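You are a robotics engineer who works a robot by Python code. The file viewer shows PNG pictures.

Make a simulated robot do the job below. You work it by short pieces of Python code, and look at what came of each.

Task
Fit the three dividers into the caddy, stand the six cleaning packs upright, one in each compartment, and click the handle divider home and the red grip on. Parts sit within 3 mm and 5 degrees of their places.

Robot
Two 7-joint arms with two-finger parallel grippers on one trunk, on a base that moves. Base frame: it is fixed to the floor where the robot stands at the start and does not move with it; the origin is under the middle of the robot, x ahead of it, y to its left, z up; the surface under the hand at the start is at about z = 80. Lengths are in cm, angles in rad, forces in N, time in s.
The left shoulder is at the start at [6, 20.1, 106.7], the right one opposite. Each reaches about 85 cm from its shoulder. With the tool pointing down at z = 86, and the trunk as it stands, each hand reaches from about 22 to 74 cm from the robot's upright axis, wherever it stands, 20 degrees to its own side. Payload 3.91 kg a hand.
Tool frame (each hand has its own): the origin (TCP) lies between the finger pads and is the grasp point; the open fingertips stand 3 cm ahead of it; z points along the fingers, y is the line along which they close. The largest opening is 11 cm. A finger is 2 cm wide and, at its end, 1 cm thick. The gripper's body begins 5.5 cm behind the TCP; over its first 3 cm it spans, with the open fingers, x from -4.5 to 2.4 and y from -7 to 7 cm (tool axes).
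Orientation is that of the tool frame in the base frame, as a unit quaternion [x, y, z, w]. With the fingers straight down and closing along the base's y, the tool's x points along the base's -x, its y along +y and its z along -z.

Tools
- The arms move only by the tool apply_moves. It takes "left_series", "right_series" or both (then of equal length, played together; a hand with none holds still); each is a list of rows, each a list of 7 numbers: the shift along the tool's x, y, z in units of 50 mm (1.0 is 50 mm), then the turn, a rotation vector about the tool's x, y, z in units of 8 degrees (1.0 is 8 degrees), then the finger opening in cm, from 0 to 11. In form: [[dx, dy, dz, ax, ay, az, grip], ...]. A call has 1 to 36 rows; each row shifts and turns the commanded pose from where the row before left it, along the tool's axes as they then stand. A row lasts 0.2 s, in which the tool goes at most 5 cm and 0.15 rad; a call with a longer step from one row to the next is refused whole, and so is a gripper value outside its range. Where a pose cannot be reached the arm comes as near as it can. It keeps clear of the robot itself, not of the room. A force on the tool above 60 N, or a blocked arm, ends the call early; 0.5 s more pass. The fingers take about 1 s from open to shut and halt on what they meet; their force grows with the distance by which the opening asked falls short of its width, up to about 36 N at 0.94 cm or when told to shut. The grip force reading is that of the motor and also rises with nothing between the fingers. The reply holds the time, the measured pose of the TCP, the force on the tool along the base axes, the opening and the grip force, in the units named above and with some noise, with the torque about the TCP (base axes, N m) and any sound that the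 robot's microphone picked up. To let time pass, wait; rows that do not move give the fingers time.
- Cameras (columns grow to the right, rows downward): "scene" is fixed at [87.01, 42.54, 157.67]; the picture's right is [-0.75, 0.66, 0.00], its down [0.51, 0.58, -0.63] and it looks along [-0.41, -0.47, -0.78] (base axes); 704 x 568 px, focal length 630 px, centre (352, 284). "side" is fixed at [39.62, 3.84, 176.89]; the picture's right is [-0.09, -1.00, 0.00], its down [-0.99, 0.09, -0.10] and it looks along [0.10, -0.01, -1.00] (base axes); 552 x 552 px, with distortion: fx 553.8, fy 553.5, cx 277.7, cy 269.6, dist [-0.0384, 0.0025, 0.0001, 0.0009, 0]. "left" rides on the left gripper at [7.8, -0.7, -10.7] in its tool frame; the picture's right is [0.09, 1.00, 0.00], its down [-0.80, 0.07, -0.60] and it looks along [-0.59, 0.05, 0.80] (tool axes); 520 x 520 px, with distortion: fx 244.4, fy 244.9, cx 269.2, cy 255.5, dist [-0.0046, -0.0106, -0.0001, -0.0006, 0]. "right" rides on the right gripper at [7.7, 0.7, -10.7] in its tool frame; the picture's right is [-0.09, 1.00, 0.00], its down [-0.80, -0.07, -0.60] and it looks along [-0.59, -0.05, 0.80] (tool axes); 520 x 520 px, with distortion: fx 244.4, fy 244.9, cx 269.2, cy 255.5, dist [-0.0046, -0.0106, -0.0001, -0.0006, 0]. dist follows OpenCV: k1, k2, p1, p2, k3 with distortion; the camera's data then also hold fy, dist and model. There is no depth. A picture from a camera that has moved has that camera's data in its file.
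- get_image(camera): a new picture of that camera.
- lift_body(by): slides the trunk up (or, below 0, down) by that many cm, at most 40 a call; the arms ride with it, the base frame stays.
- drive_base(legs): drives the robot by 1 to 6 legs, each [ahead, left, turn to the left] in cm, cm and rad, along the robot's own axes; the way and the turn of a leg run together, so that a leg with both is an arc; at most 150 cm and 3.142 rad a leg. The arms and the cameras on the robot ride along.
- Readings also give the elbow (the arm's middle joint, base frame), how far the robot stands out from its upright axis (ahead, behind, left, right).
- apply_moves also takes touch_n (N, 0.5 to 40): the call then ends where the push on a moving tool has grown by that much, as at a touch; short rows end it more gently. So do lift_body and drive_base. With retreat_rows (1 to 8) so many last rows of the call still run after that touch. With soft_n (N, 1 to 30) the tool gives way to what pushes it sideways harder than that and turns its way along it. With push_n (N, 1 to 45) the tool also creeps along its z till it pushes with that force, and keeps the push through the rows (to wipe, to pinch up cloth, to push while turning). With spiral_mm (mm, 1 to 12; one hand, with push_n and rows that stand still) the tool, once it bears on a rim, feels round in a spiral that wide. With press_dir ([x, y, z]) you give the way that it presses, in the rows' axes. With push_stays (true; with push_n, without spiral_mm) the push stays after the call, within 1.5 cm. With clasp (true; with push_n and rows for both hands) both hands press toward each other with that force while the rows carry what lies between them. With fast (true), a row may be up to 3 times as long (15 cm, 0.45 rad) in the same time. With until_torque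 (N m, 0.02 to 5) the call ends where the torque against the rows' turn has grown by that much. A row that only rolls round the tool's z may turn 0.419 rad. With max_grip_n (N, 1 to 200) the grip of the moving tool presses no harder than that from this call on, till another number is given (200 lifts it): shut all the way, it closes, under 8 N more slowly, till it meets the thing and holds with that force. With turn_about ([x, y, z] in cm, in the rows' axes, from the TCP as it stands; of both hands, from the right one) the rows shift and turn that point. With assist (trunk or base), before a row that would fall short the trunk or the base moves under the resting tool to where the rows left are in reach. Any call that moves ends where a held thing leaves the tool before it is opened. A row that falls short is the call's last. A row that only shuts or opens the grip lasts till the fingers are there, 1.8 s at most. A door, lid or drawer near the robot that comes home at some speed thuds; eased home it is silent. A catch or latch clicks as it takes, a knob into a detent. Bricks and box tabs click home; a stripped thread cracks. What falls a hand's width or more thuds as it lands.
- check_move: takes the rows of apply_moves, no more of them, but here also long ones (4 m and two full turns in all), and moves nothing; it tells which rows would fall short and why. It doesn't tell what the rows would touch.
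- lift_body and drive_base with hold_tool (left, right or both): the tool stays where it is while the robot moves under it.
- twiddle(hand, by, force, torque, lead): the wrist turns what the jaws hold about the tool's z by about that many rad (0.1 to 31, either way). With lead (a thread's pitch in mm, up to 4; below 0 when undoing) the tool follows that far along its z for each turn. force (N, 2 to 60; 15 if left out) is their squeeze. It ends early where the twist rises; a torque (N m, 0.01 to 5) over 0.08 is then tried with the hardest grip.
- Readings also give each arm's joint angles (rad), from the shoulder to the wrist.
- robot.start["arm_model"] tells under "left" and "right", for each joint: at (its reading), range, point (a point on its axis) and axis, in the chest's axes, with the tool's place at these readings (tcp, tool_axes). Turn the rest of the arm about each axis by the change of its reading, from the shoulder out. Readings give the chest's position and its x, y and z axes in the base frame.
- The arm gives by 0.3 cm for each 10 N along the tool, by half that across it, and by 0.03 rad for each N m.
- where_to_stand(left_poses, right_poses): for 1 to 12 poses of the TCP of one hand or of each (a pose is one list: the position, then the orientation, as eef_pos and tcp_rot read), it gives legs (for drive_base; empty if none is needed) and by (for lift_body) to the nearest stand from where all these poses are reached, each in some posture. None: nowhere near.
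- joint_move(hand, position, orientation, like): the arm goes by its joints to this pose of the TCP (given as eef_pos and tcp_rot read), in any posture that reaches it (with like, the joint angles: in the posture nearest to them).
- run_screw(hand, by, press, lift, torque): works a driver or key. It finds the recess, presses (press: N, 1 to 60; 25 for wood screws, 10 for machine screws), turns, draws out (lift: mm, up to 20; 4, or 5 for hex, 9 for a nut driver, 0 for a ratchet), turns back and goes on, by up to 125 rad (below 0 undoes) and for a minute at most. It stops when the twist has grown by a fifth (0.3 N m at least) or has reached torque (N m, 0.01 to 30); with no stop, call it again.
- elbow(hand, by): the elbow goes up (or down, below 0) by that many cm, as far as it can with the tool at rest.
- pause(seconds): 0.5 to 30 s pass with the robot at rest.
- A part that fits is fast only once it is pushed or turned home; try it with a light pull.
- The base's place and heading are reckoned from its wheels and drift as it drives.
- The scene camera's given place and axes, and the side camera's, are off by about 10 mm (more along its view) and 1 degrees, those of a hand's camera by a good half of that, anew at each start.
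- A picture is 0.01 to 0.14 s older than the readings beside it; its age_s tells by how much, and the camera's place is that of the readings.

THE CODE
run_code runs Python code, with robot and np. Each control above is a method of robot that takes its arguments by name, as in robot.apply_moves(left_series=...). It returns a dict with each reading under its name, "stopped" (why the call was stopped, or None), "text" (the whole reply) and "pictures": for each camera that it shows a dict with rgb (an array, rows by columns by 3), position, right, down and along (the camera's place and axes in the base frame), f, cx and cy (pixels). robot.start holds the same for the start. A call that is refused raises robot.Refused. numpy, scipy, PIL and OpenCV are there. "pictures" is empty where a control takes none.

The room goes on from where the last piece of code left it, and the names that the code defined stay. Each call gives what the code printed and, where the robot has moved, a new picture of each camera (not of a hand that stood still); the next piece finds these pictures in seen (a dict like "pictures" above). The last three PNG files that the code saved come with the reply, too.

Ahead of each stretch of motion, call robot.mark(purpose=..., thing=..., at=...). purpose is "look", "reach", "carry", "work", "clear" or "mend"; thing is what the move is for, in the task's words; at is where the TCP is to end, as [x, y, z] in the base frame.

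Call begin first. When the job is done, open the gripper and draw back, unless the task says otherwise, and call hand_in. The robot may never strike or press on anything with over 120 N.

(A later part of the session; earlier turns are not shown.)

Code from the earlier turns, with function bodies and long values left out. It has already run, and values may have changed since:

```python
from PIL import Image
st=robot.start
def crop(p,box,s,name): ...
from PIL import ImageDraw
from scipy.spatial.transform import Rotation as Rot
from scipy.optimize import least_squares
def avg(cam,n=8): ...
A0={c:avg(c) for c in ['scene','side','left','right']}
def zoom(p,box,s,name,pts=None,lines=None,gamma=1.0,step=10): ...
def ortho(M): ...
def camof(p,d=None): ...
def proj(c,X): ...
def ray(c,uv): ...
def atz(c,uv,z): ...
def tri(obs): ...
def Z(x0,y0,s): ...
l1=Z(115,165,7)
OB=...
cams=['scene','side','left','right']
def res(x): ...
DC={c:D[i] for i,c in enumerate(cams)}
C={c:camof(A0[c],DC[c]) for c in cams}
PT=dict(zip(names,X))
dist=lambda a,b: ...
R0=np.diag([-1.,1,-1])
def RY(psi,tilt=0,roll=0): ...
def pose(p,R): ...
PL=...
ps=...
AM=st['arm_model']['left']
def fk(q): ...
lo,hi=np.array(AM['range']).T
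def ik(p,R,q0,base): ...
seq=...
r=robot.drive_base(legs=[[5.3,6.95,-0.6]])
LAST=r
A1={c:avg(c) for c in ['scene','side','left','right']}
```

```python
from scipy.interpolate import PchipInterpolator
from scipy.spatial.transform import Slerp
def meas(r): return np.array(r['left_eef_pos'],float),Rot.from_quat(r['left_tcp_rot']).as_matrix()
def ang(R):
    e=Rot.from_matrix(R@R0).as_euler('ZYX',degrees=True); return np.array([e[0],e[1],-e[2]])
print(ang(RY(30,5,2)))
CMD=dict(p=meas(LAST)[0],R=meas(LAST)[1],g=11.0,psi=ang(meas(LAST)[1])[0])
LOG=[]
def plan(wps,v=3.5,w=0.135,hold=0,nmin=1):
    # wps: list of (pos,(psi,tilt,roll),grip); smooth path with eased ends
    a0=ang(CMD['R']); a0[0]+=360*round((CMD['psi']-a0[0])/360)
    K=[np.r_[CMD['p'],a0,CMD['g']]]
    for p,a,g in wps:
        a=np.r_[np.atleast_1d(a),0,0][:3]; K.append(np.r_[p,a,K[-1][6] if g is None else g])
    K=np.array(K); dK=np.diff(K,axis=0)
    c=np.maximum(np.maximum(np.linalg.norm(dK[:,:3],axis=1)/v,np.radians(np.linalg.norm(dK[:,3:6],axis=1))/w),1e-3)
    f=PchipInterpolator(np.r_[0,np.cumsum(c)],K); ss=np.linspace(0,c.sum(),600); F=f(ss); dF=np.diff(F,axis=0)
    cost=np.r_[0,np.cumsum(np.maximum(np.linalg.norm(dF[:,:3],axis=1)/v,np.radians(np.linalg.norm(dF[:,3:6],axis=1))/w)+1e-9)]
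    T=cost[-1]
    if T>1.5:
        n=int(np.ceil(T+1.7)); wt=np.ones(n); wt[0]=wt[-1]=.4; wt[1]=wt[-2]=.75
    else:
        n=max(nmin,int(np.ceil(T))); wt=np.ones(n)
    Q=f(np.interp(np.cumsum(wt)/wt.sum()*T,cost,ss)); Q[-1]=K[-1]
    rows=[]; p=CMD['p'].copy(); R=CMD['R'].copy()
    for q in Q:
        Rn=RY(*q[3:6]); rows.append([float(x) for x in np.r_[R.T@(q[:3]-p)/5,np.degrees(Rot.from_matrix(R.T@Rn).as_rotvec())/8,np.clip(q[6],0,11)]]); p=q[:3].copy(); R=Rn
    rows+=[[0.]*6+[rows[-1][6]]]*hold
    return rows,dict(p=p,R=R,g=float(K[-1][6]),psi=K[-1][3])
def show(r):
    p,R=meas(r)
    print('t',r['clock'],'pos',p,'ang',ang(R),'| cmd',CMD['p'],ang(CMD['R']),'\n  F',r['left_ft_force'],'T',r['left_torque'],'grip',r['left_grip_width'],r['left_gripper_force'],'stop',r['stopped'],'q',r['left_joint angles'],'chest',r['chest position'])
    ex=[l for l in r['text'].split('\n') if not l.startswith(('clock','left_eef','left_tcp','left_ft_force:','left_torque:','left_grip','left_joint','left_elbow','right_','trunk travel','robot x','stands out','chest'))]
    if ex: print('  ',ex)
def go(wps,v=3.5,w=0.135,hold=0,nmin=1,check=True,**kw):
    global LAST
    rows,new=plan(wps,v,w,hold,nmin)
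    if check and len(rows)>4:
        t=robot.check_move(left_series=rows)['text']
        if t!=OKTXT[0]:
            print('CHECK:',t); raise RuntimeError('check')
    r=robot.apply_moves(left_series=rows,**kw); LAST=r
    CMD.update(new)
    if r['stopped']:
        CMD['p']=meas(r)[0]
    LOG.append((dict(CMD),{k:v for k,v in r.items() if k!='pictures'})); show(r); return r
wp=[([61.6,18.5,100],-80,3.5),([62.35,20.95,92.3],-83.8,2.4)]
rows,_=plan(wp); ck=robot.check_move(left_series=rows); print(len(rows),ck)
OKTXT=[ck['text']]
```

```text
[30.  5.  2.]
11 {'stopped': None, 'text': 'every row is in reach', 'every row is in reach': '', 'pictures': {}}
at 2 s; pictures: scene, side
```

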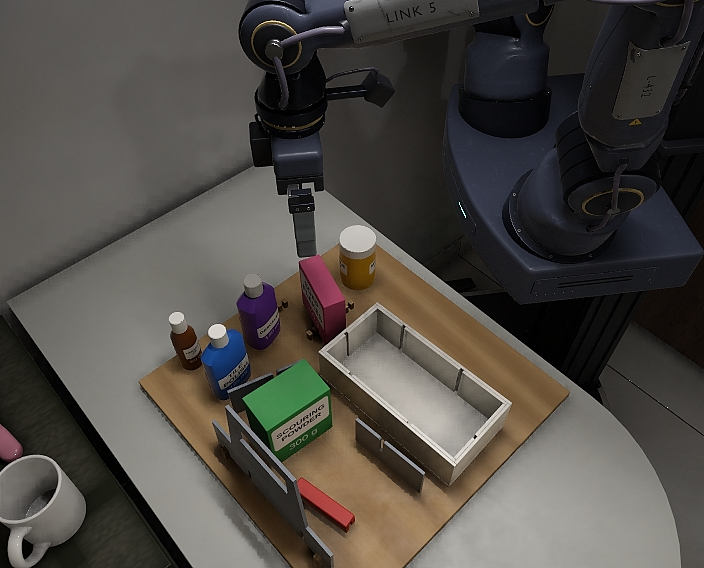

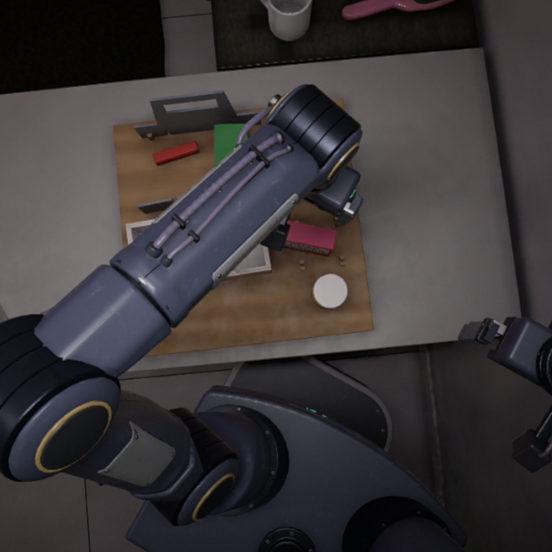

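```python
from scipy.ndimage import map_coordinates, gaussian_filter1d
def rect(x0,x1,y0,y1,z): 
    c=[(x0,y0,z),(x1,y0,z),(x1,y1,z),(x0,y1,z)]; return [(c[i],c[(i+1)%4]) for i in range(4)]
def verts(x0,x1,y0,y1,z0,z1): return [((x,y,z0),(x,y,z1)) for x in(x0,x1) for y in(y0,y1)]
def prof(pl,t,closed=True):
    E=[]
    for y in(-t/2,t/2):
        for i in range(len(pl)-(0 if closed else 1)):
            a,b=pl[i],pl[(i+1)%len(pl)]; E.append(((a[0],y,a[1]),(b[0],y,b[1])))
    return E
def shape(n,P):
    if n=='c':
        a,b,ai,bi,h=P['ca'],P['cb'],P['cai'],P['cbi'],P['ch']
        return rect(-a,a,-b,b,h)+rect(-ai,ai,-bi,bi,h)+verts(-a,a,-b,b,.5,h),[(-a,-ai,-b,b,0,h),(ai,a,-b,b,0,h),(-a,a,-b,-bi,0,h),(-a,a,bi,b,0,h)]
    if n in('d1','d2'):
        l,h,t,o,w=P['dl'],P['dh'],P['dt'],P['do'],P['dw']
        return prof([(-l,0),(-l,h),(o-w,h),(o-w,h/2),(o+w,h/2),(o+w,h),(l,h),(l,0)],t),[(-l,o-w,-t/2,t/2,0,h),(o+w,l,-t/2,t/2,0,h),(-l,l,-t/2,t/2,0,h/2)]
    if n=='h':
        l,h,t,m,H=P['hl'],P['hh'],P['dt'],P['hm'],P['hH']; wl,w0,w1=P['hwl'],P['hw0'],P['hw1']
        return prof([(-l,0),(-l,h),(-m,h),(-m,H),(m,H),(m,h),(l,h),(l,0)],t)+prof([(-wl,w0),(-wl,w1),(wl,w1),(wl,w0)],t),[(-l,l,-t/2,t/2,0,h),(-m,m,-t/2,t/2,0,w0),(-m,m,-t/2,t/2,w1,H),(-m,-wl,-t/2,t/2,0,H),(wl,m,-t/2,t/2,0,H)]
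    if n in 'gpr':
        a,b,h=P[n+'a'],P[n+'b'],P[n+'h']; return rect(-a,a,-b,b,h)+verts(-a,a,-b,b,0,h)+rect(-a,a,-b,b,0),[(-a,a,-b,b,0,h)]
    if n=='m':
        a,b=P['ma'],P['mb']; return rect(-a,a,-b,b,0),[]
    a,b,h=dict(jar=(2.8,2.8,9),pu=(2.8,2.1,12.6),bl=(3.1,1.7,12.5),br=(1.7,1.7,10.6))[n]
    return [],[(-a,a,-b,b,0,h)]
def opose(n,P):
    return Rot.from_euler('ZYX',[P[n+'_a'],P.get(n+'_p',0),P.get(n+'_r',0)],degrees=True).as_matrix(),np.array([P[n+'_x'],P[n+'_y'],P['zm']+P.get(n+'_z',0)])
def wedges(n,P):
    R,t=opose(n,P); E=np.array(shape(n,P)[0],float).reshape(-1,2,3); return E@R.T+t
ALL=['c','d1','d2','h','g','p','r','m','jar','pu','bl','br']
def gboxes(g):
    w=g/2; m=.15
    return [(-1-m,1+m,w-m,w+1+m,-5.5,3+m),(-1-m,1+m,-w-1-m,-w+m,-5.5,3+m),(-1-m,1+m,w-m,w+1.5+m,-7.5,.5),(-1-m,1+m,-w-1.5-m,-w+m,-7.5,.5),(-2.6,2.6,-6.3,6.3,-12,-5.3),(-4.7,0,-2,2,-11,-6),(-4.2,4.2,-4.2,4.2,-26,-11)]
def visible(X,o,P,grip=None):
    vis=np.ones(len(X),bool)
    L=[(opose(n,P),shape(n,P)[1]) for n in ALL]
    if grip is not None: L.append(((grip[1],grip[0]),gboxes(grip[2])))
    for (R,t),B in L:
        ol=(o-t)@R; d=(X-t)@R-ol; d=np.where(np.abs(d)<1e-9,1e-9,d)
        for b in B:
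            b=np.array(b,float).reshape(3,2); t0=(b[:,0]+.01-ol)/d; t1=(b[:,1]-.01-ol)/d
            tn=np.minimum(t0,t1).max(1); tf=np.maximum(t0,t1).min(1); vis&=~((tn<tf)&(tn<1)&(tf>0))
    return vis
def samples(c,P,objs,grip=None,sp=3.0,shp=(520,520)):
    out=[]
    for n in objs:
        for k,(a,b) in enumerate(wedges(n,P)):
            if min(((a-c['t'])@c['R'])[2],((b-c['t'])@c['R'])[2])<-30: continue
            dm=max(np.linalg.norm((a+b)/2-c['t']),8); m=int(np.linalg.norm(b-a)*c['f']/dm/(sp*(3 if n=='m' else 1)))
            if m<3: continue
            s=np.arange(1,m)/m; X=a+s[:,None]*(b-a); Y=(X-c['t'])@c['R']
            ok=(Y[:,2]>1)&(np.abs(Y[:,0])<1.25*Y[:,2])&(np.abs(Y[:,1])<1.25*Y[:,2])
            if not ok.any(): continue
            s=s[ok]; X=X[ok]; uv=proj(c,X); tv=proj(c,X+(b-a)*1e-3)-uv; tv/=np.linalg.norm(tv,axis=1)[:,None]+1e-12
            ok=(uv[:,0]>6)&(uv[:,1]>6)&(uv[:,0]<shp[1]-6)&(uv[:,1]<shp[0]-6)&visible(X,c['t'],P,grip)
            for i in np.where(ok)[0]: out.append((n,k,s[i],uv[i],np.array([-tv[i,1],tv[i,0]])))
    return out
def measure(img,S,rng,thr=4.0):
    if not S: return []
    uv=np.array([s[3] for s in S]); N=np.array([s[4] for s in S]); T=np.stack([N[:,1],-N[:,0]],1)
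    o=np.arange(-rng-2,rng+2.01,.1); pr=0
    for k in(-1,0,1):
        q=uv[:,None]+N[:,None]*o[None,:,None]+k*T[:,None]
        pr=pr+np.stack([map_coordinates(img[...,ch].astype(float),[q[...,1]-.5,q[...,0]-.5],order=1,mode='nearest') for ch in range(3)],-1)/3
    g=np.linalg.norm(gaussian_filter1d(pr,5,axis=1,order=1)*10,axis=2)/1.73; out=[]
    for i,s in enumerate(S):
        gi=g[i]; pk=np.where((gi[1:-1]>gi[:-2])&(gi[1:-1]>=gi[2:])&(np.abs(o[1:-1])<=rng)&(gi[1:-1]>thr))[0]+1
        if len(pk)==0: continue
        j=pk[np.argmax(gi[pk]*np.exp(-(o[pk]/rng)**2))]
        if gi[j]<.3*gi[max(0,j-22):j+22].max(): continue
        out.append((s[0],s[1],s[2],uv[i]+N[i]*o[j],N[i],min(1,gi[j]/20)))
    return out
def pack(M):
    d={}
    for n in set(m[0] for m in M):
        mm=[m for m in M if m[0]==n]; d[n]=[np.array([m[i] for m in mm]) for i in range(1,6)]
    return d
def eres(c,P,pk,W=None):
    r=[np.zeros(0)]
    for n in sorted(pk):
        k,s,uv,N,w=pk[n]; E=(W[n] if W else wedges(n,P))[k]; X=E[:,0]+s[:,None]*(E[:,1]-E[:,0])
        r.append(((proj(c,X)-uv)*N).sum(1)*w*(.5 if n=='m' else 1))
    r=np.concatenate(r); return np.sign(r)*np.sqrt(np.log1p((r/.35)**2))*.5
def overlay(p,c,P,objs,box,s,name,grip=None,gamma=.7):
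    S=samples(c,P,objs,grip,sp=2,shp=p['rgb'].shape); zoom(p,box,s,name,gamma=gamma,step=10 if s>3 else 50)
    im=Image.open(name); d=ImageDraw.Draw(im)
    for q in S:
        X,Y=(q[3][0]-box[0])*s,(q[3][1]-box[1])*s; d.ellipse([X-1,Y-1,X+.5,Y+.5],fill=(0,255,255))
    im.save(name)
P=dict(zm=81.04,ca=5.66,cb=11.27,cai=4.87,cbi=10.48,ch=6.4,c_x=53.93,c_y=16.27,c_a=4.05,
 dl=5.2,dh=5.8,dt=.4,do=1.12,dw=.3,d1_x=62.34,d1_y=20.83,d1_a=-83.8,d2_x=67.34,d2_y=3.39,d2_a=164.9,
 hl=10.8,hh=5.8,hm=5.6,hH=16.2,hwl=4.1,hw0=12.2,hw1=14.7,h_x=75.6,h_y=14.9,h_a=91.3,
 ga=4.46,gb=2.68,gh=10,g_x=68.28,g_y=9.28,g_a=-4.2,pa=4.46,pb=1.55,ph=9.5,p_x=53.79,p_y=-1.53,p_a=73.3,
 ra=3.9,rb=.85,rh=2.2,r_x=71.74,r_y=19.55,r_a=102.6,ma=21,mb=21,m_x=58.1,m_y=9.44,m_a=1.3,
 jar_x=44.58,jar_y=-4.34,jar_a=0,pu_x=61.98,pu_y=-5.56,pu_a=20,bl_x=69.92,bl_y=-1.96,bl_a=5,br_x=72.12,br_y=-8.53,br_a=0)
OBJ=['c','d1','d2','h','g','p','r','m']
overlay(A0['scene'],C['scene'],P,OBJ,(130,210,580,568),3,'a.png')
overlay(A0['side'],C['side'],P,OBJ,(100,80,390,370),4,'b.png')
overlay(A1['left'],camof(A1['left'],DC['left']),P,OBJ,(100,0,520,300),3,'c.png',grip=(*meas(LAST),11))
```

```text
at 2 s; pictures: a.png, b.png, c.png
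```

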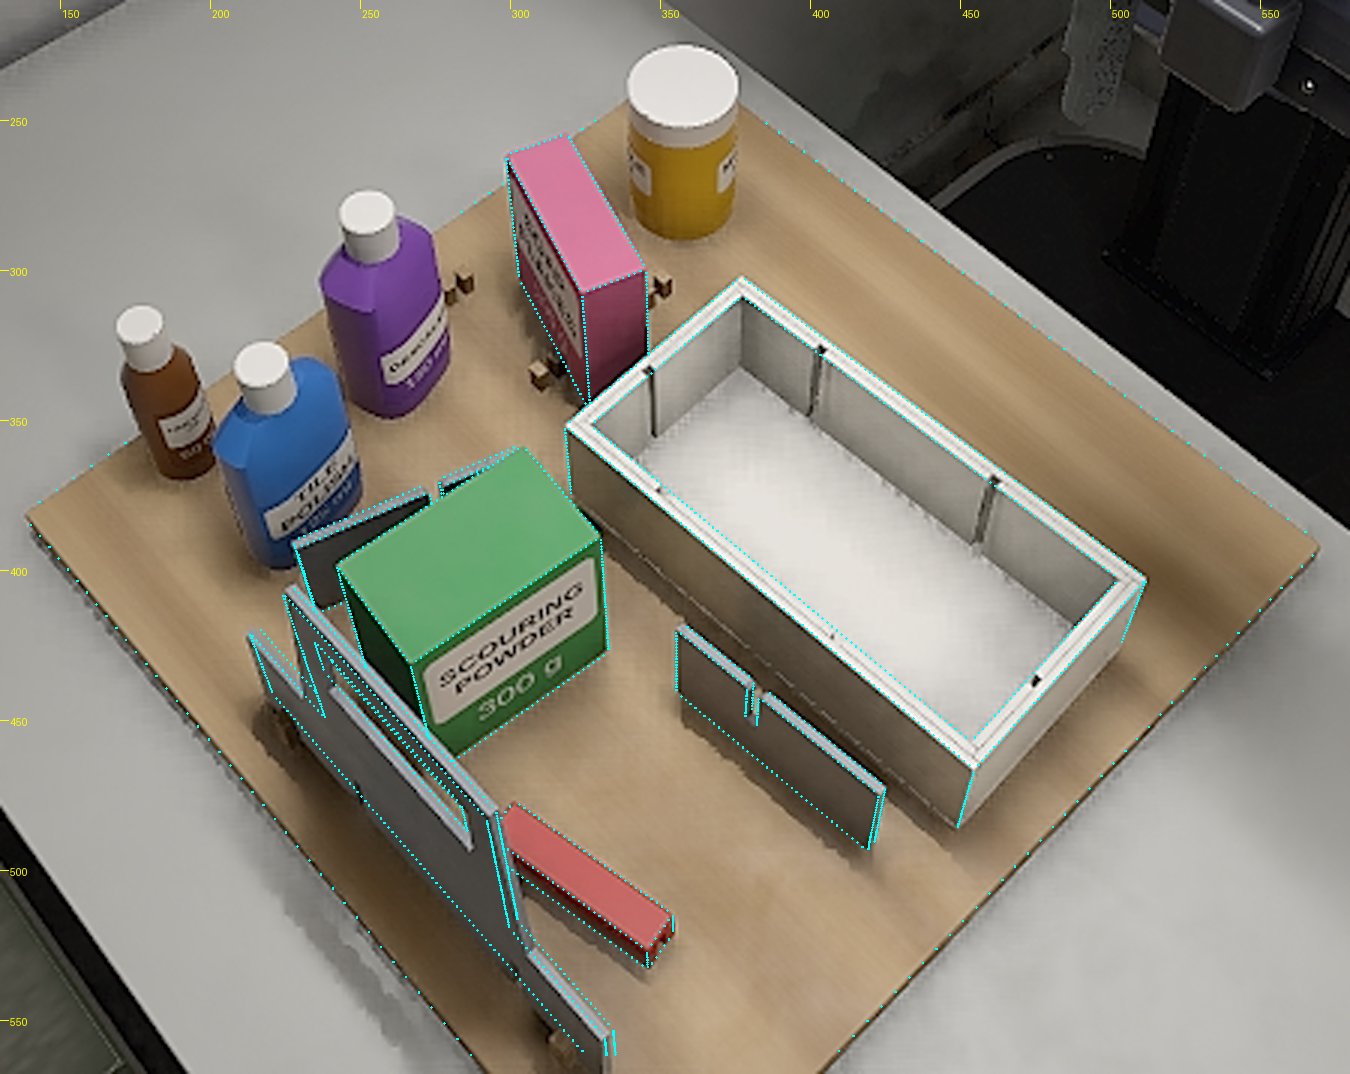

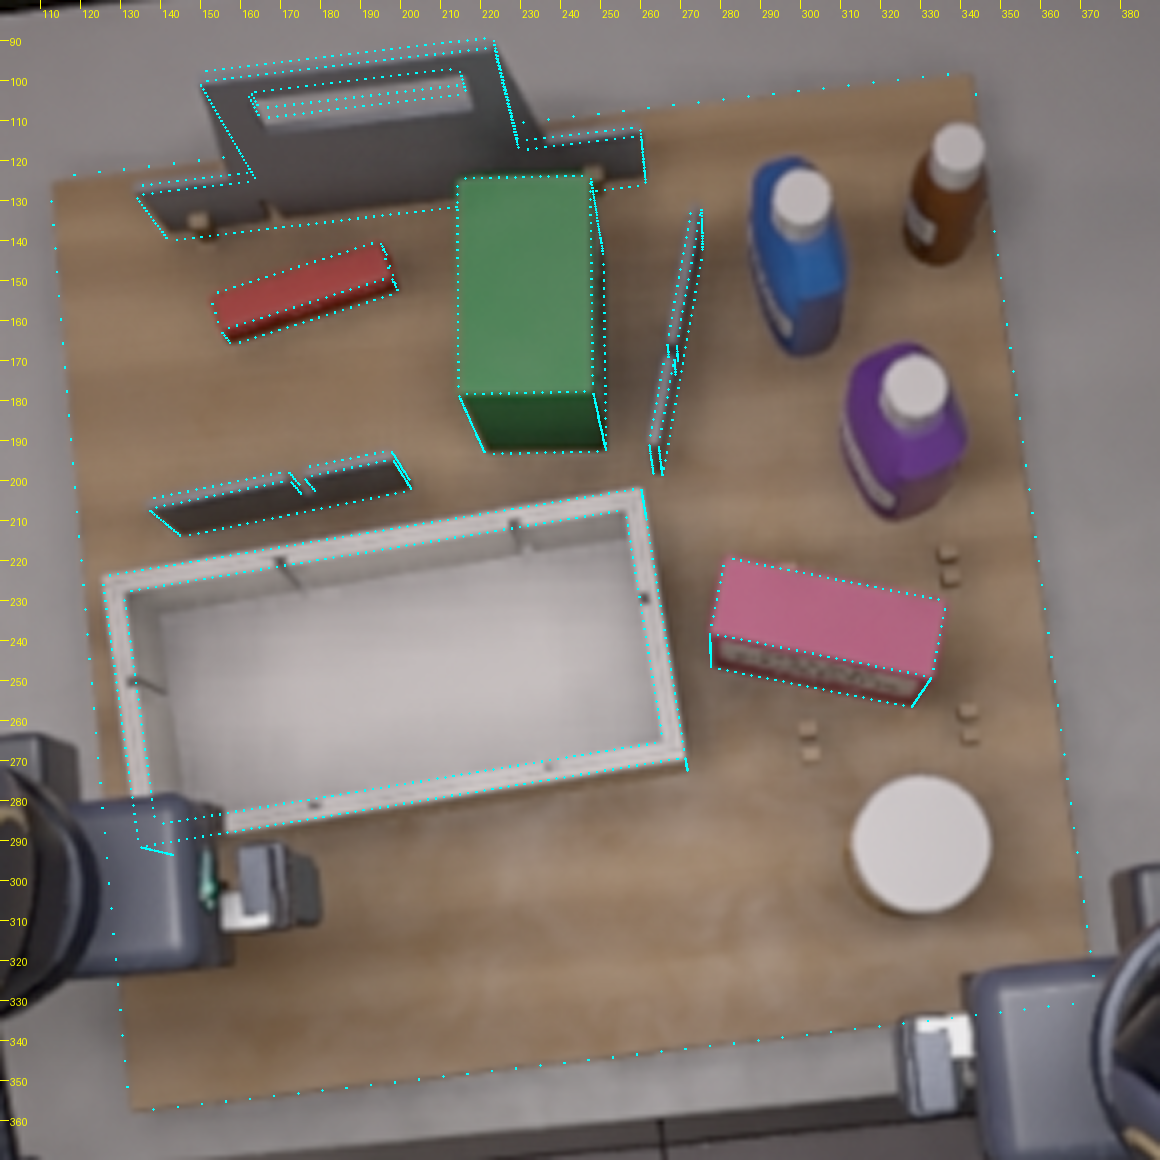

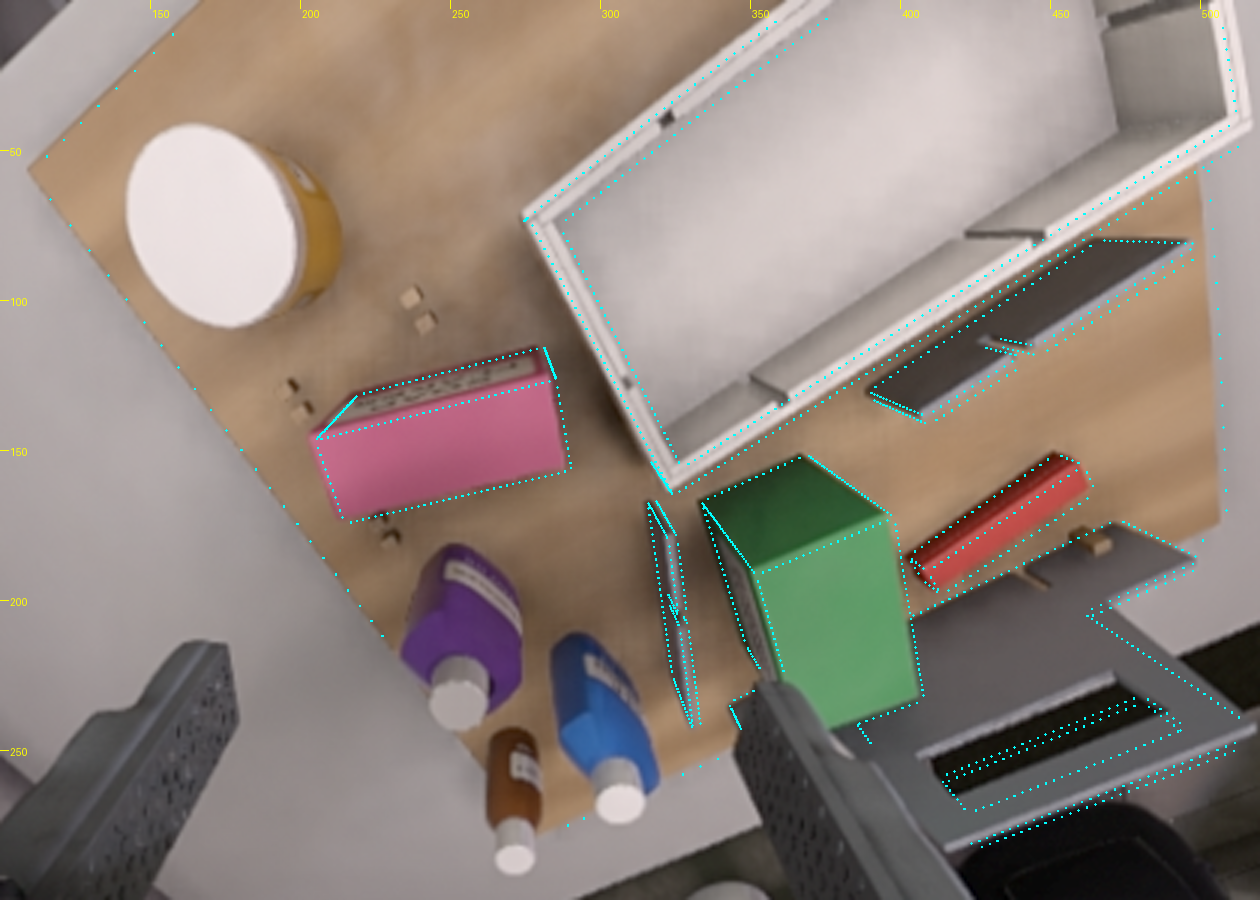

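```python
robot.mark(purpose='reach',thing='first cross divider',at=[62.35,20.95,86.8])
r=go(wp)
def snap(n=6):
    p=avg('left',n); p['tool']=meas(LAST); p['g']=LAST['left_grip_width']; p['cmd']=(CMD['p'].copy(),CMD['R'].copy()); return p
A2=dict(left=snap(),scene=avg('scene'))
A0['left'].update(tool=meas(st),g=11); A1['left'].update(tool=(np.array([56.28,-.42,108.46]),Rot.from_quat([.295,.956,0,-.001]).as_matrix()),g=11)
A0['right'].update(tool=(np.array(st['right_eef_pos']),Rot.from_quat(st['right_tcp_rot']).as_matrix()),g=11)
for p in (A0['left'],A1['left'],A2['left']):
    c=camof(p); t,R=p['tool']; print(R.T@(c['t']-t),Rot.from_matrix(R.T@c['R']).as_rotvec())
overlay(A2['left'],camof(A2['left'],DC['left']),P,OBJ,(0,0,520,320),2.6,'c.png',grip=(*meas(LAST),2.4))
```

```text
t 5.5 pos [62.37 20.93 92.25] ang [-83.676   0.094   0.238] | cmd [62.35 20.95 92.3 ] [-83.8   0.   -0. ] 
  F [-0.5, 0.6, 0.4] T [0.0, 0.02, 0.01] grip 2.39 0.0 stop None q [0.443, 0.344, -0.188, 1.838, -0.311, 0.787, -1.274] chest [7.05, 4.93, 106.67]
   ["left joints allow a turn about the tool's z of: [1.92, -5.411]"]
[  7.722  -0.665 -10.829] [-0.516 -0.474  1.425]
[  7.641  -0.653 -10.815] [-0.513 -0.471  1.431]
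[  7.84   -0.636 -10.605] [-0.515 -0.473  1.427]
at 5 s; pictures: scene, left, side, c.png
```

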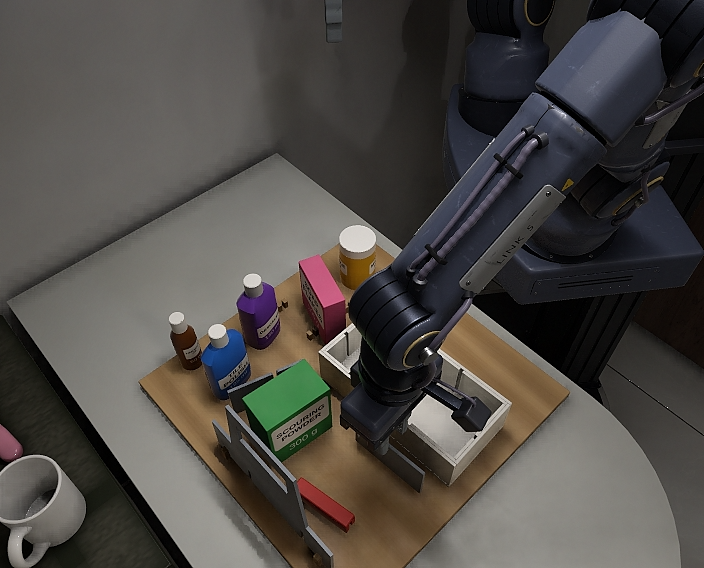

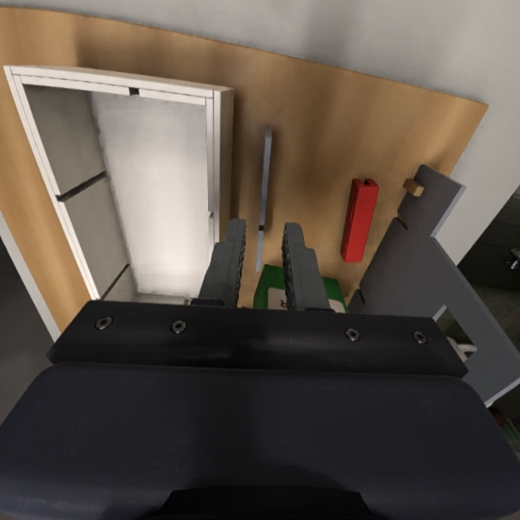

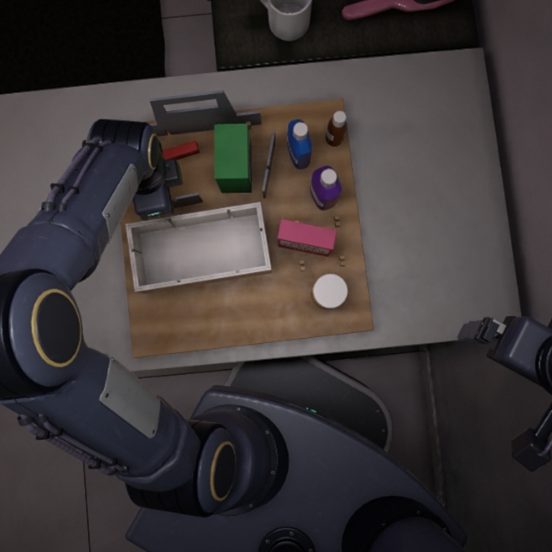

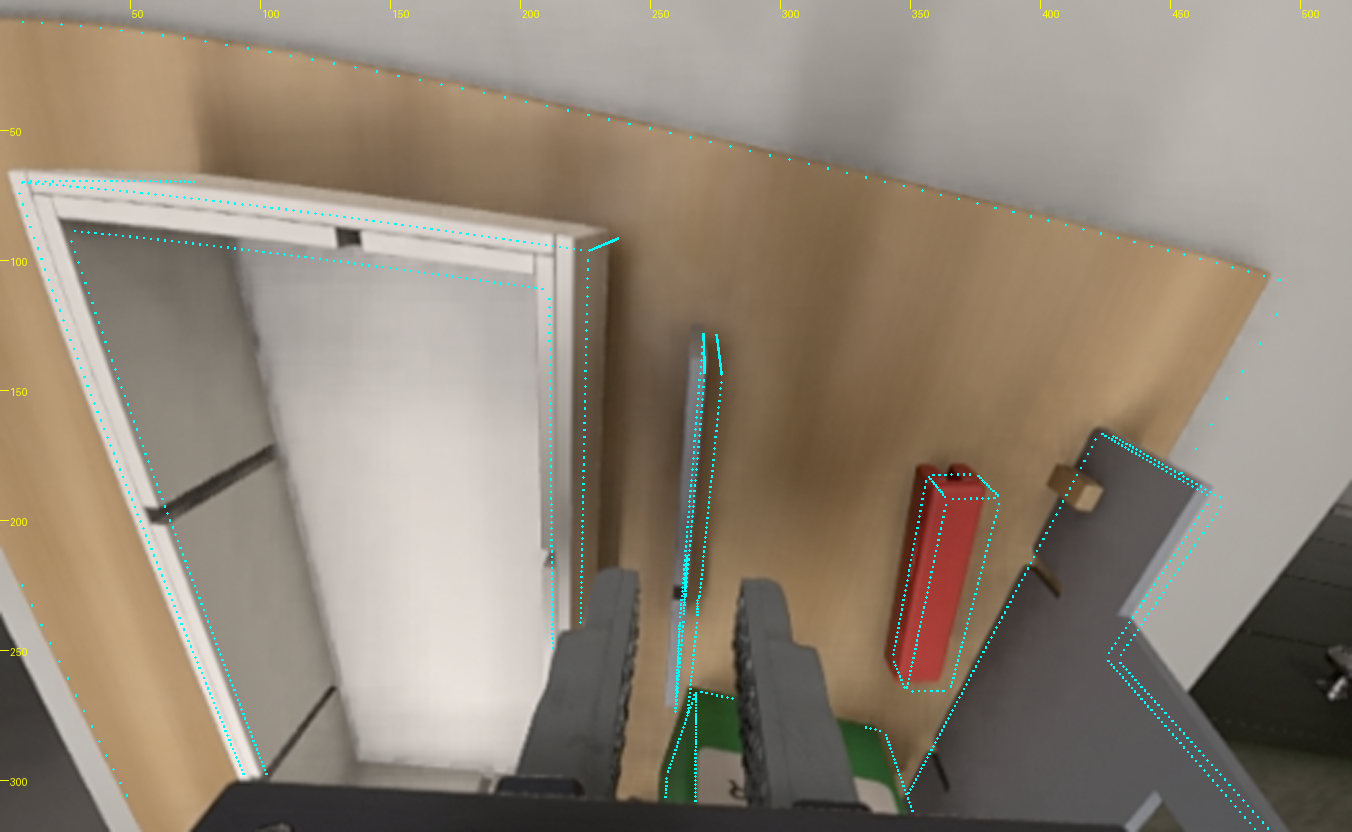

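```python
_shape0=shape
def shape(n,P):
    if n=='h':
        l,h,t,m,H,mb=P['hl'],P['hh'],P['dt'],P['hm'],P['hH'],P['hmb']; wl,w0,w1=P['hwl'],P['hw0'],P['hw1']
        return prof([(-l,0),(-l,h),(-mb,h),(-m,H),(m,H),(mb,h),(l,h),(l,0)],t)+prof([(-wl,w0),(-wl,w1),(wl,w1),(wl,w0)],t),[(-l,l,-t/2,t/2,0,h),(-m,m,-t/2,t/2,0,w0),(-m-.5,m+.5,-t/2,t/2,0,w0),(-m,m,-t/2,t/2,w1,H),(-m,-wl,-t/2,t/2,0,H),(wl,m,-t/2,t/2,0,H)]
    return _shape0(n,P)
P.update(hmb=6.8,hw0=10.3,hw1=13.6,h_r=-1.6,h_x=75.93)
def pnp(p,d0,pts):
    f=lambda d:np.r_[np.concatenate([proj(camof(p,d),X)[0]-uv for X,uv in pts]),(d-d0)/np.r_[[1]*3,[.01]*3]]
    return least_squares(f,d0).x
def track(p,d0,P,objs,rngs=(3,2,1.3),prior=(1,.02)):
    d=d0.copy(); grip=(*p['tool'],p['g']) if 'tool' in p else None
    for rg in rngs:
        pk=pack(measure(p['rgb'],samples(camof(p,d),P,objs,grip,shp=p['rgb'].shape),rg))
        d=least_squares(lambda d:np.r_[eres(camof(p,d),P,pk),(d-d0)/np.repeat(prior,3)],d,x_scale=np.repeat([1,.02],3)).x
    return d
Rc,tc=opose('c',P); Rm,tm=opose('m',P)
d=pnp(A2['left'],DC['left'],[(tc+Rc@[-5.66,11.27,6.4],(9/2.6,171/2.6)),(tc+Rc@[5.66,11.27,6.4],(574/2.6,236/2.6)),(tm+Rm@[21,21,0],(1271/2.6,272/2.6)),(tc+Rc@[-5.07,3.9,6.4],(154/2.6,515/2.6)),(PT['d1R'],(671/2.6,706/2.6))])
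A2['left']['d']=track(A2['left'],d,P,OBJ); A1['left']['d']=track(A1['left'],DC['left'],P,OBJ,rngs=(4,3,2,1.3)); 
for c in cams: A0[c]['d']=DC[c].copy()
A2['side']=avg('side'); A2['side']['d']=DC['side'].copy()
print(d,A2['left']['d'],A1['left']['d'])
A0['side']['mask']=lambda u,v:(u<185)&(v>262)&(v<330)|(u>318)&(v>315)
VIEWS=[A0['scene'],A0['side'],A0['right'],A0['left'],A1['left'],A2['left']]
A0['left']['loose']=True
HE=np.zeros(6)
def joint(views,P,keys,iters=3,rg=1.4):
    global HE
    for it in range(iters):
        PK=[]
        for p in views:
            S=samples(camof(p,p['d']),{**P,**p.get('over',{})},p.get('objs',OBJ),(*p['tool'],p['g']) if 'tool' in p else None,shp=p['rgb'].shape)
            if 'mask' in p: S=[s for s in S if not p['mask'](*s[3])]
            PK.append(pack(measure(p['rgb'],S,rg)))
        x0=np.r_[HE,np.concatenate([p['d'] for p in views]),[P[k] for k in keys]]; nv=len(views)
        def f(x):
            Q={**P,**dict(zip(keys,x[6+6*nv:]))}; W={n:wedges(n,Q) for n in OBJ}; r=[x[:6]/np.repeat([.35,.007],3),(x[6+6*nv:]-x0[6+6*nv:])/3]
            for i,p in enumerate(views):
                d=x[6+6*i:12+6*i]; r.append(eres(camof(p,d),Q,PK[i],W))
                if p['cam']=='left': r.append((d-x[:6])/np.repeat([.2,.004] if p.get('loose') else [.04,.0015],3))
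                else: r.append(d/np.repeat([.8,.012],3))
            return np.concatenate(r)
        s=least_squares(f,x0,x_scale=np.r_[np.tile(np.repeat([1,.02],3),nv+1),np.ones(len(keys))],max_nfev=12)
        HE=s.x[:6].copy(); P.update(zip(keys,s.x[6+6*nv:]))
        for i,p in enumerate(views): p['d']=s.x[6+6*i:12+6*i].copy()
    print('cost',s.cost,len(s.fun),'HE',HE)
    for p in views: print(p['cam'],p['d'])
    print({k:round(float(P[k]),3) for k in keys})
KEYS=[k for k in P if k.split('_')[0] not in('jar','pu','bl','br')]
import time; t0=time.time(); joint(VIEWS,P,KEYS); print(time.time()-t0)
p=A2['left']; overlay(p,camof(p,p['d']),P,OBJ,(0,0,520,320),2.6,'c.png',grip=(*p['tool'],2.4))
zoom(p,(195,115,335,315),6,'a.png',gamma=.6)
zoom(p,(330,150,520,430),5,'b.png',gamma=.6)
```

```text
[ 0.246  0.062 -0.282  0.016  0.008  0.01 ] [ 0.283  0.005 -0.205  0.018  0.006  0.007] [ 0.155 -0.175  0.007  0.015  0.005  0.007]
cost 156.41503052924904 4910 HE [ 0.115 -0.418 -0.216  0.017  0.003  0.006]
scene [0.126 0.419 0.542 0.004 0.003 0.011]
side [ 0.374 -0.114 -0.516 -0.001 -0.011  0.002]
right [ 0.04   0.17  -0.581  0.01  -0.006 -0.007]
left [ 0.169 -0.57  -0.363  0.02   0.006  0.006]
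left [ 0.11  -0.426 -0.188  0.018  0.004  0.006]
left [ 0.12  -0.409 -0.242  0.017  0.003  0.005]
{'zm': 80.694, 'ca': 5.732, 'cb': 11.355, 'cai': 4.94, 'cbi': 10.579, 'ch': 6.426, 'c_x': 53.573, 'c_y': 16.461, 'c_a': 4.028, 'dl': 5.234, 'dh': 5.8, 'dt': 0.413, 'do': 1.122, 'dw': 0.299, 'd1_x': 62.041, 'd1_y': 21.087, 'd1_a': -83.735, 'd2_x': 67.19, 'd2_y': 3.52, 'd2_a': 164.994, 'hl': 10.904, 'hh': 5.771, 'hm': 5.651, 'hH': 16.257, 'hwl': 4.222, 'hw0': 10.514, 'hw1': 14.015, 'h_x': 75.712, 'h_y': 15.093, 'h_a': 91.331, 'ga': 4.503, 'gb': 2.693, 'gh': 9.99, 'g_x': 68.054, 'g_y': 9.41, 'g_a': -4.044, 'pa': 4.492, 'pb': 1.589, 'ph': 9.515, 'p_x': 53.453, 'p_y': -1.504, 'p_a': 73.121, 'ra': 4.007, 'rb': 0.854, 'rh': 2.118, 'r_x': 71.495, 'r_y': 19.784, 'r_a': 102.607, 'ma': 21.139, 'mb': 21.114, 'm_x': 57.664, 'm_y': 9.63, 'm_a': 1.429, 'hmb': 6.839, 'h_r': -1.352}
8.404832363128662
at 5 s; pictures: c.png, a.png, b.png
```

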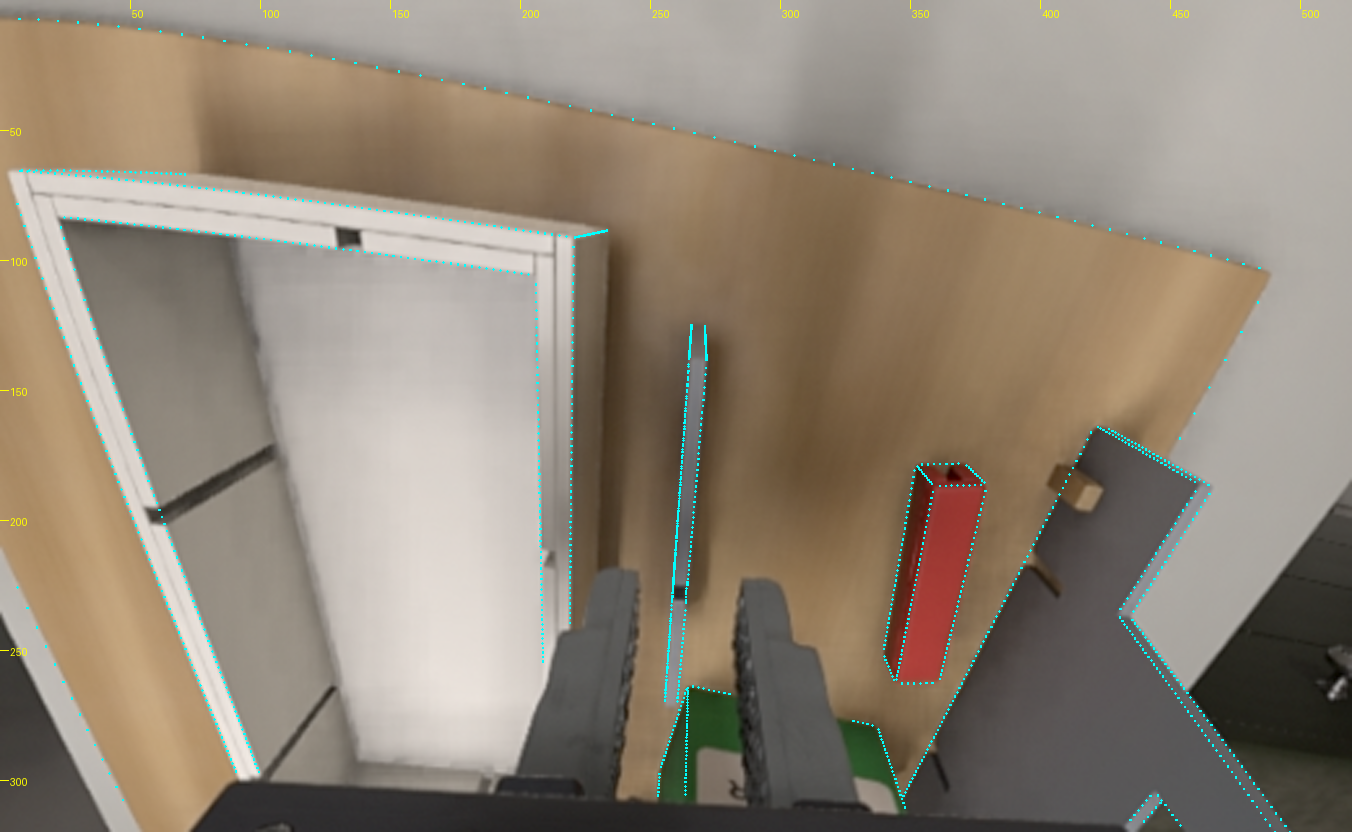

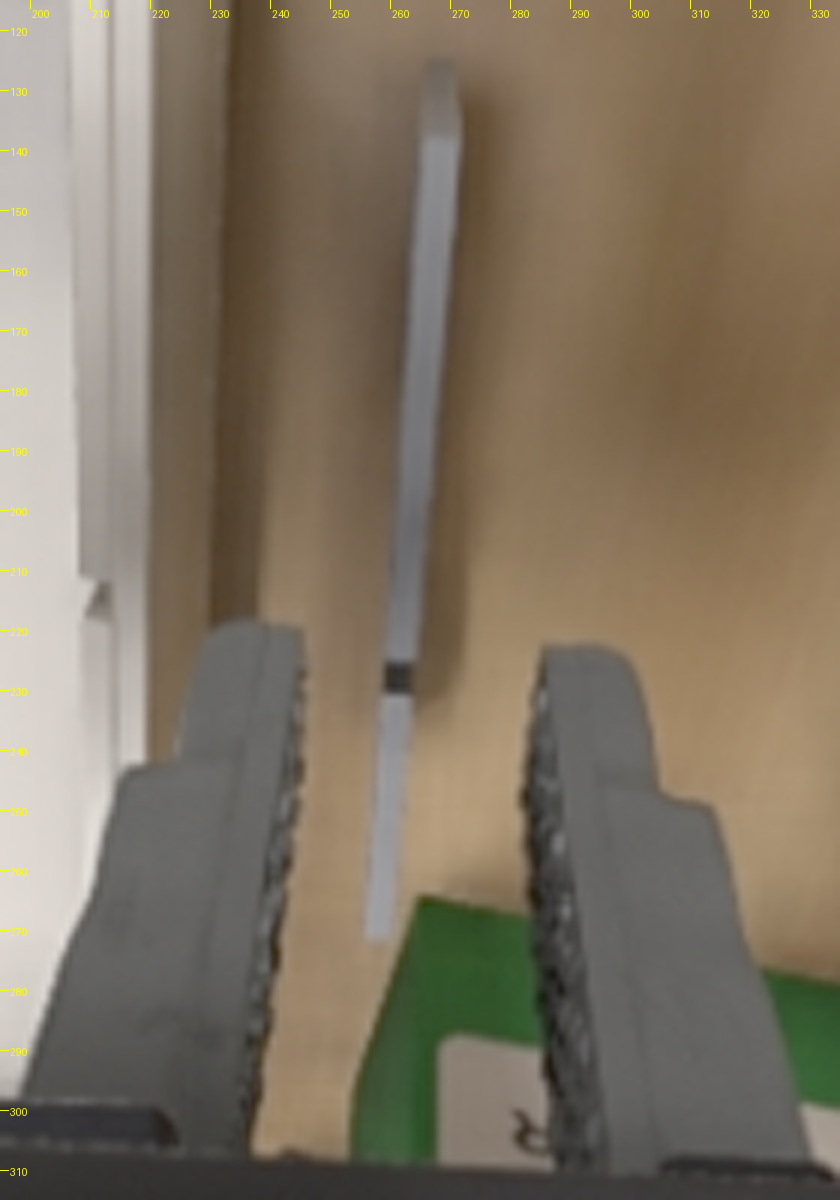

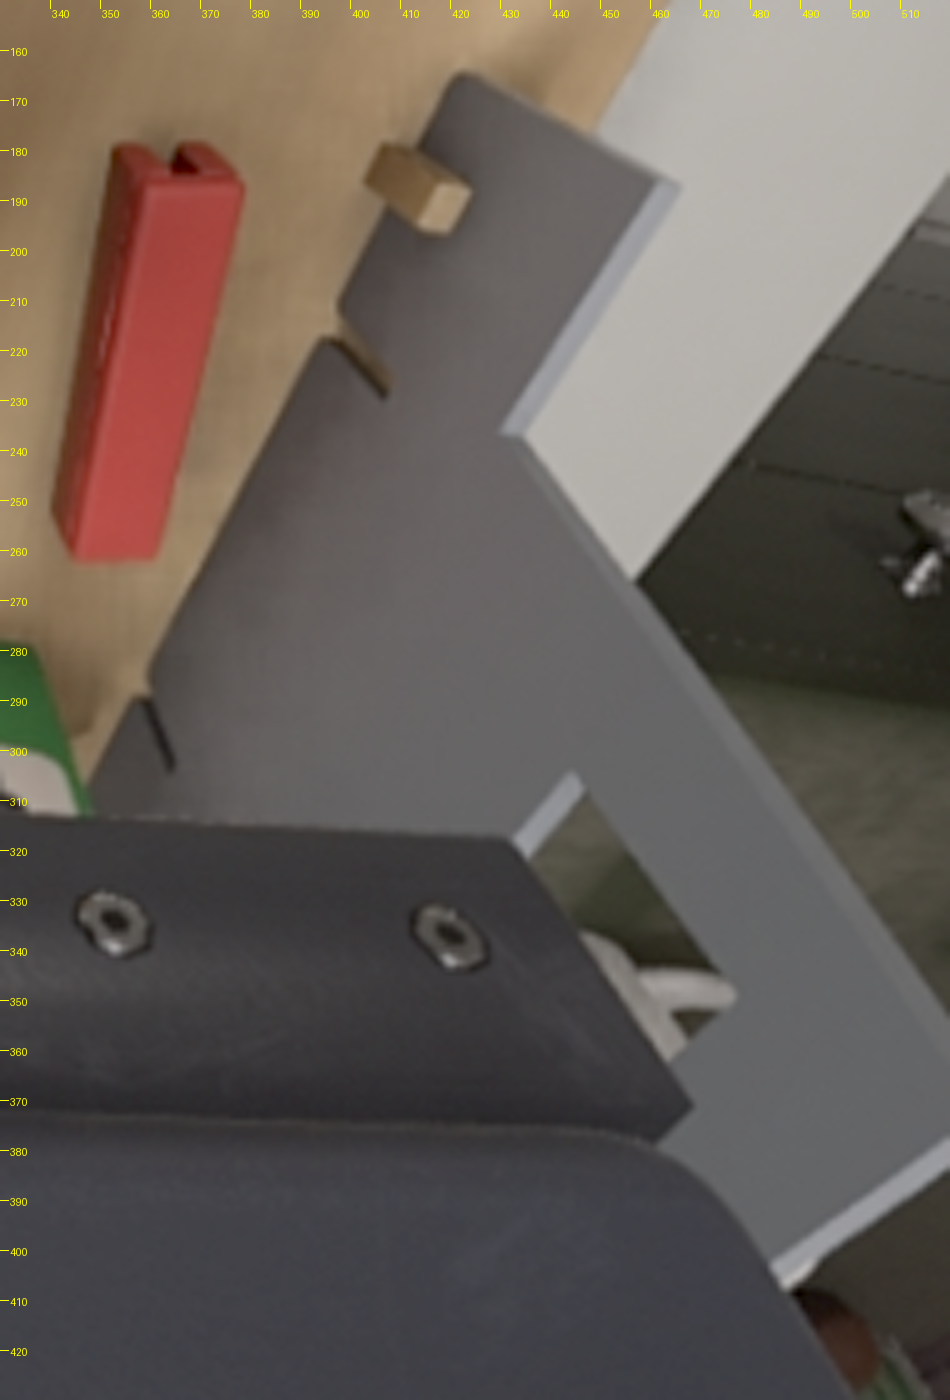

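```python
TC_t=np.array([7.76,-.68,-10.72]); TC_R=Rot.from_rotvec([-.515,-.472,1.427]).as_matrix()
print(TC_R.T)
def toolof(p):
    c=camof(p); R=c['R']@TC_R.T; return c['t']-R@TC_t,R
def camtool(p,d):
    c=camof(p); c['t']=TC_t+TC_R@d[:3]; c['R']=TC_R@Rot.from_rotvec(d[3:]).as_matrix(); return c
ct=camtool(p,HE); print(ct['t'])
print(proj(ct,np.array([[1,-1.2,3],[1,1.2,3],[1,-5.5,3],[1,5.5,3],[-1,-5.5,3]])))
def atx(c,uv,x,ax=0):
    v=ray(c,uv); return c['t']+v*(x-c['t'][ax])/v[ax]
for uv in [(245.5,219.5),(285.3,222.5),l1(425,348),(215.3,242.7),(313.5,249.5)]: print(atx(ct,uv,1))
print(atx(ct,l1(453,522),-1))
print(toolof(p)[0],ang(toolof(p)[1]))
c=camof(p,p['d']); Rc,tc=opose('c',P); zt=P['zm']+P['ch']
for uv in [(337,238),(360,240),(152,508),(157,522)]: print(Rc.T@(atz(c,np.array(uv)/2.6,zt)-tc))
for n in OB:
    if n[0]=='s': print(n,[ (Rc.T@(atz(camof(A0[k],A0[k]['d']),uv,zt)-tc))[:2] for k,uv in OB[n].items()])
Rh,th=opose('h',P); ch=dict(c,R=Rh.T@c['R'],t=Rh.T@(c['t']-th)); zz=Z(330,150,5)
for uv in [(338,308),(322,340),(388,382),(385,398),(149,683),(137,698),(173,765)]: print(atx(ch,zz(*uv),.2,1))
zoom(p,(100,70,170,110),16,'a.png'); zoom(p,(40,160,120,215),14,'b.png');zoom(p,(340,170,390,205),20,'c.png',gamma=.6)
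```

```text
[[ 0.089  0.996  0.001]
 [-0.8    0.072 -0.596]
 [-0.593  0.052  0.803]]
[  8.233  -0.607 -10.645]
[[248.557 221.5  ]
 [286.711 224.364]
 [178.56  216.271]
 [353.362 229.389]
 [182.425 243.601]]
[ 1.    -1.408  3.236]
[1.    1.125 3.236]
[ 1.    -5.725  3.176]
[ 1.    -2.8    0.344]
[1.    2.5   0.348]
[-1.    -5.81   3.462]
[62.398 21.005 92.14 ] [-83.7     0.05    0.259]
[ 0.86  10.772  6.426]
[ 1.33  10.791  6.426]
[-5.123  4.154  6.426]
[-5.13   3.763  6.426]
sL [array([ 1.094, 10.815]), array([ 1.143, 10.696]), array([ 1.112, 10.709]), array([ 1.095, 10.635])]
sR [array([  1.095, -10.756]), array([  1.135, -10.727])]
sFL [array([5.143, 3.948]), array([5.058, 3.944]), array([4.925, 3.866])]
sFR [array([ 5.106, -5.896]), array([ 5.055, -5.914])]
sNL [array([-5.158,  3.926]), array([-5.15 ,  3.958]), array([-5.173,  3.912])]
sNR [array([-5.144, -5.987]), array([-5.162, -5.796]), array([-5.131, -5.926])]
[6.29  0.2   0.141]
[5.593 0.2   0.159]
[6.026 0.2   2.682]
[5.779 0.2   2.836]
[-3.578  0.2    0.375]
[-4.229  0.2    0.217]
[-3.891  0.2    2.763]
at 5 s; pictures: a.png, b.png, c.png
```

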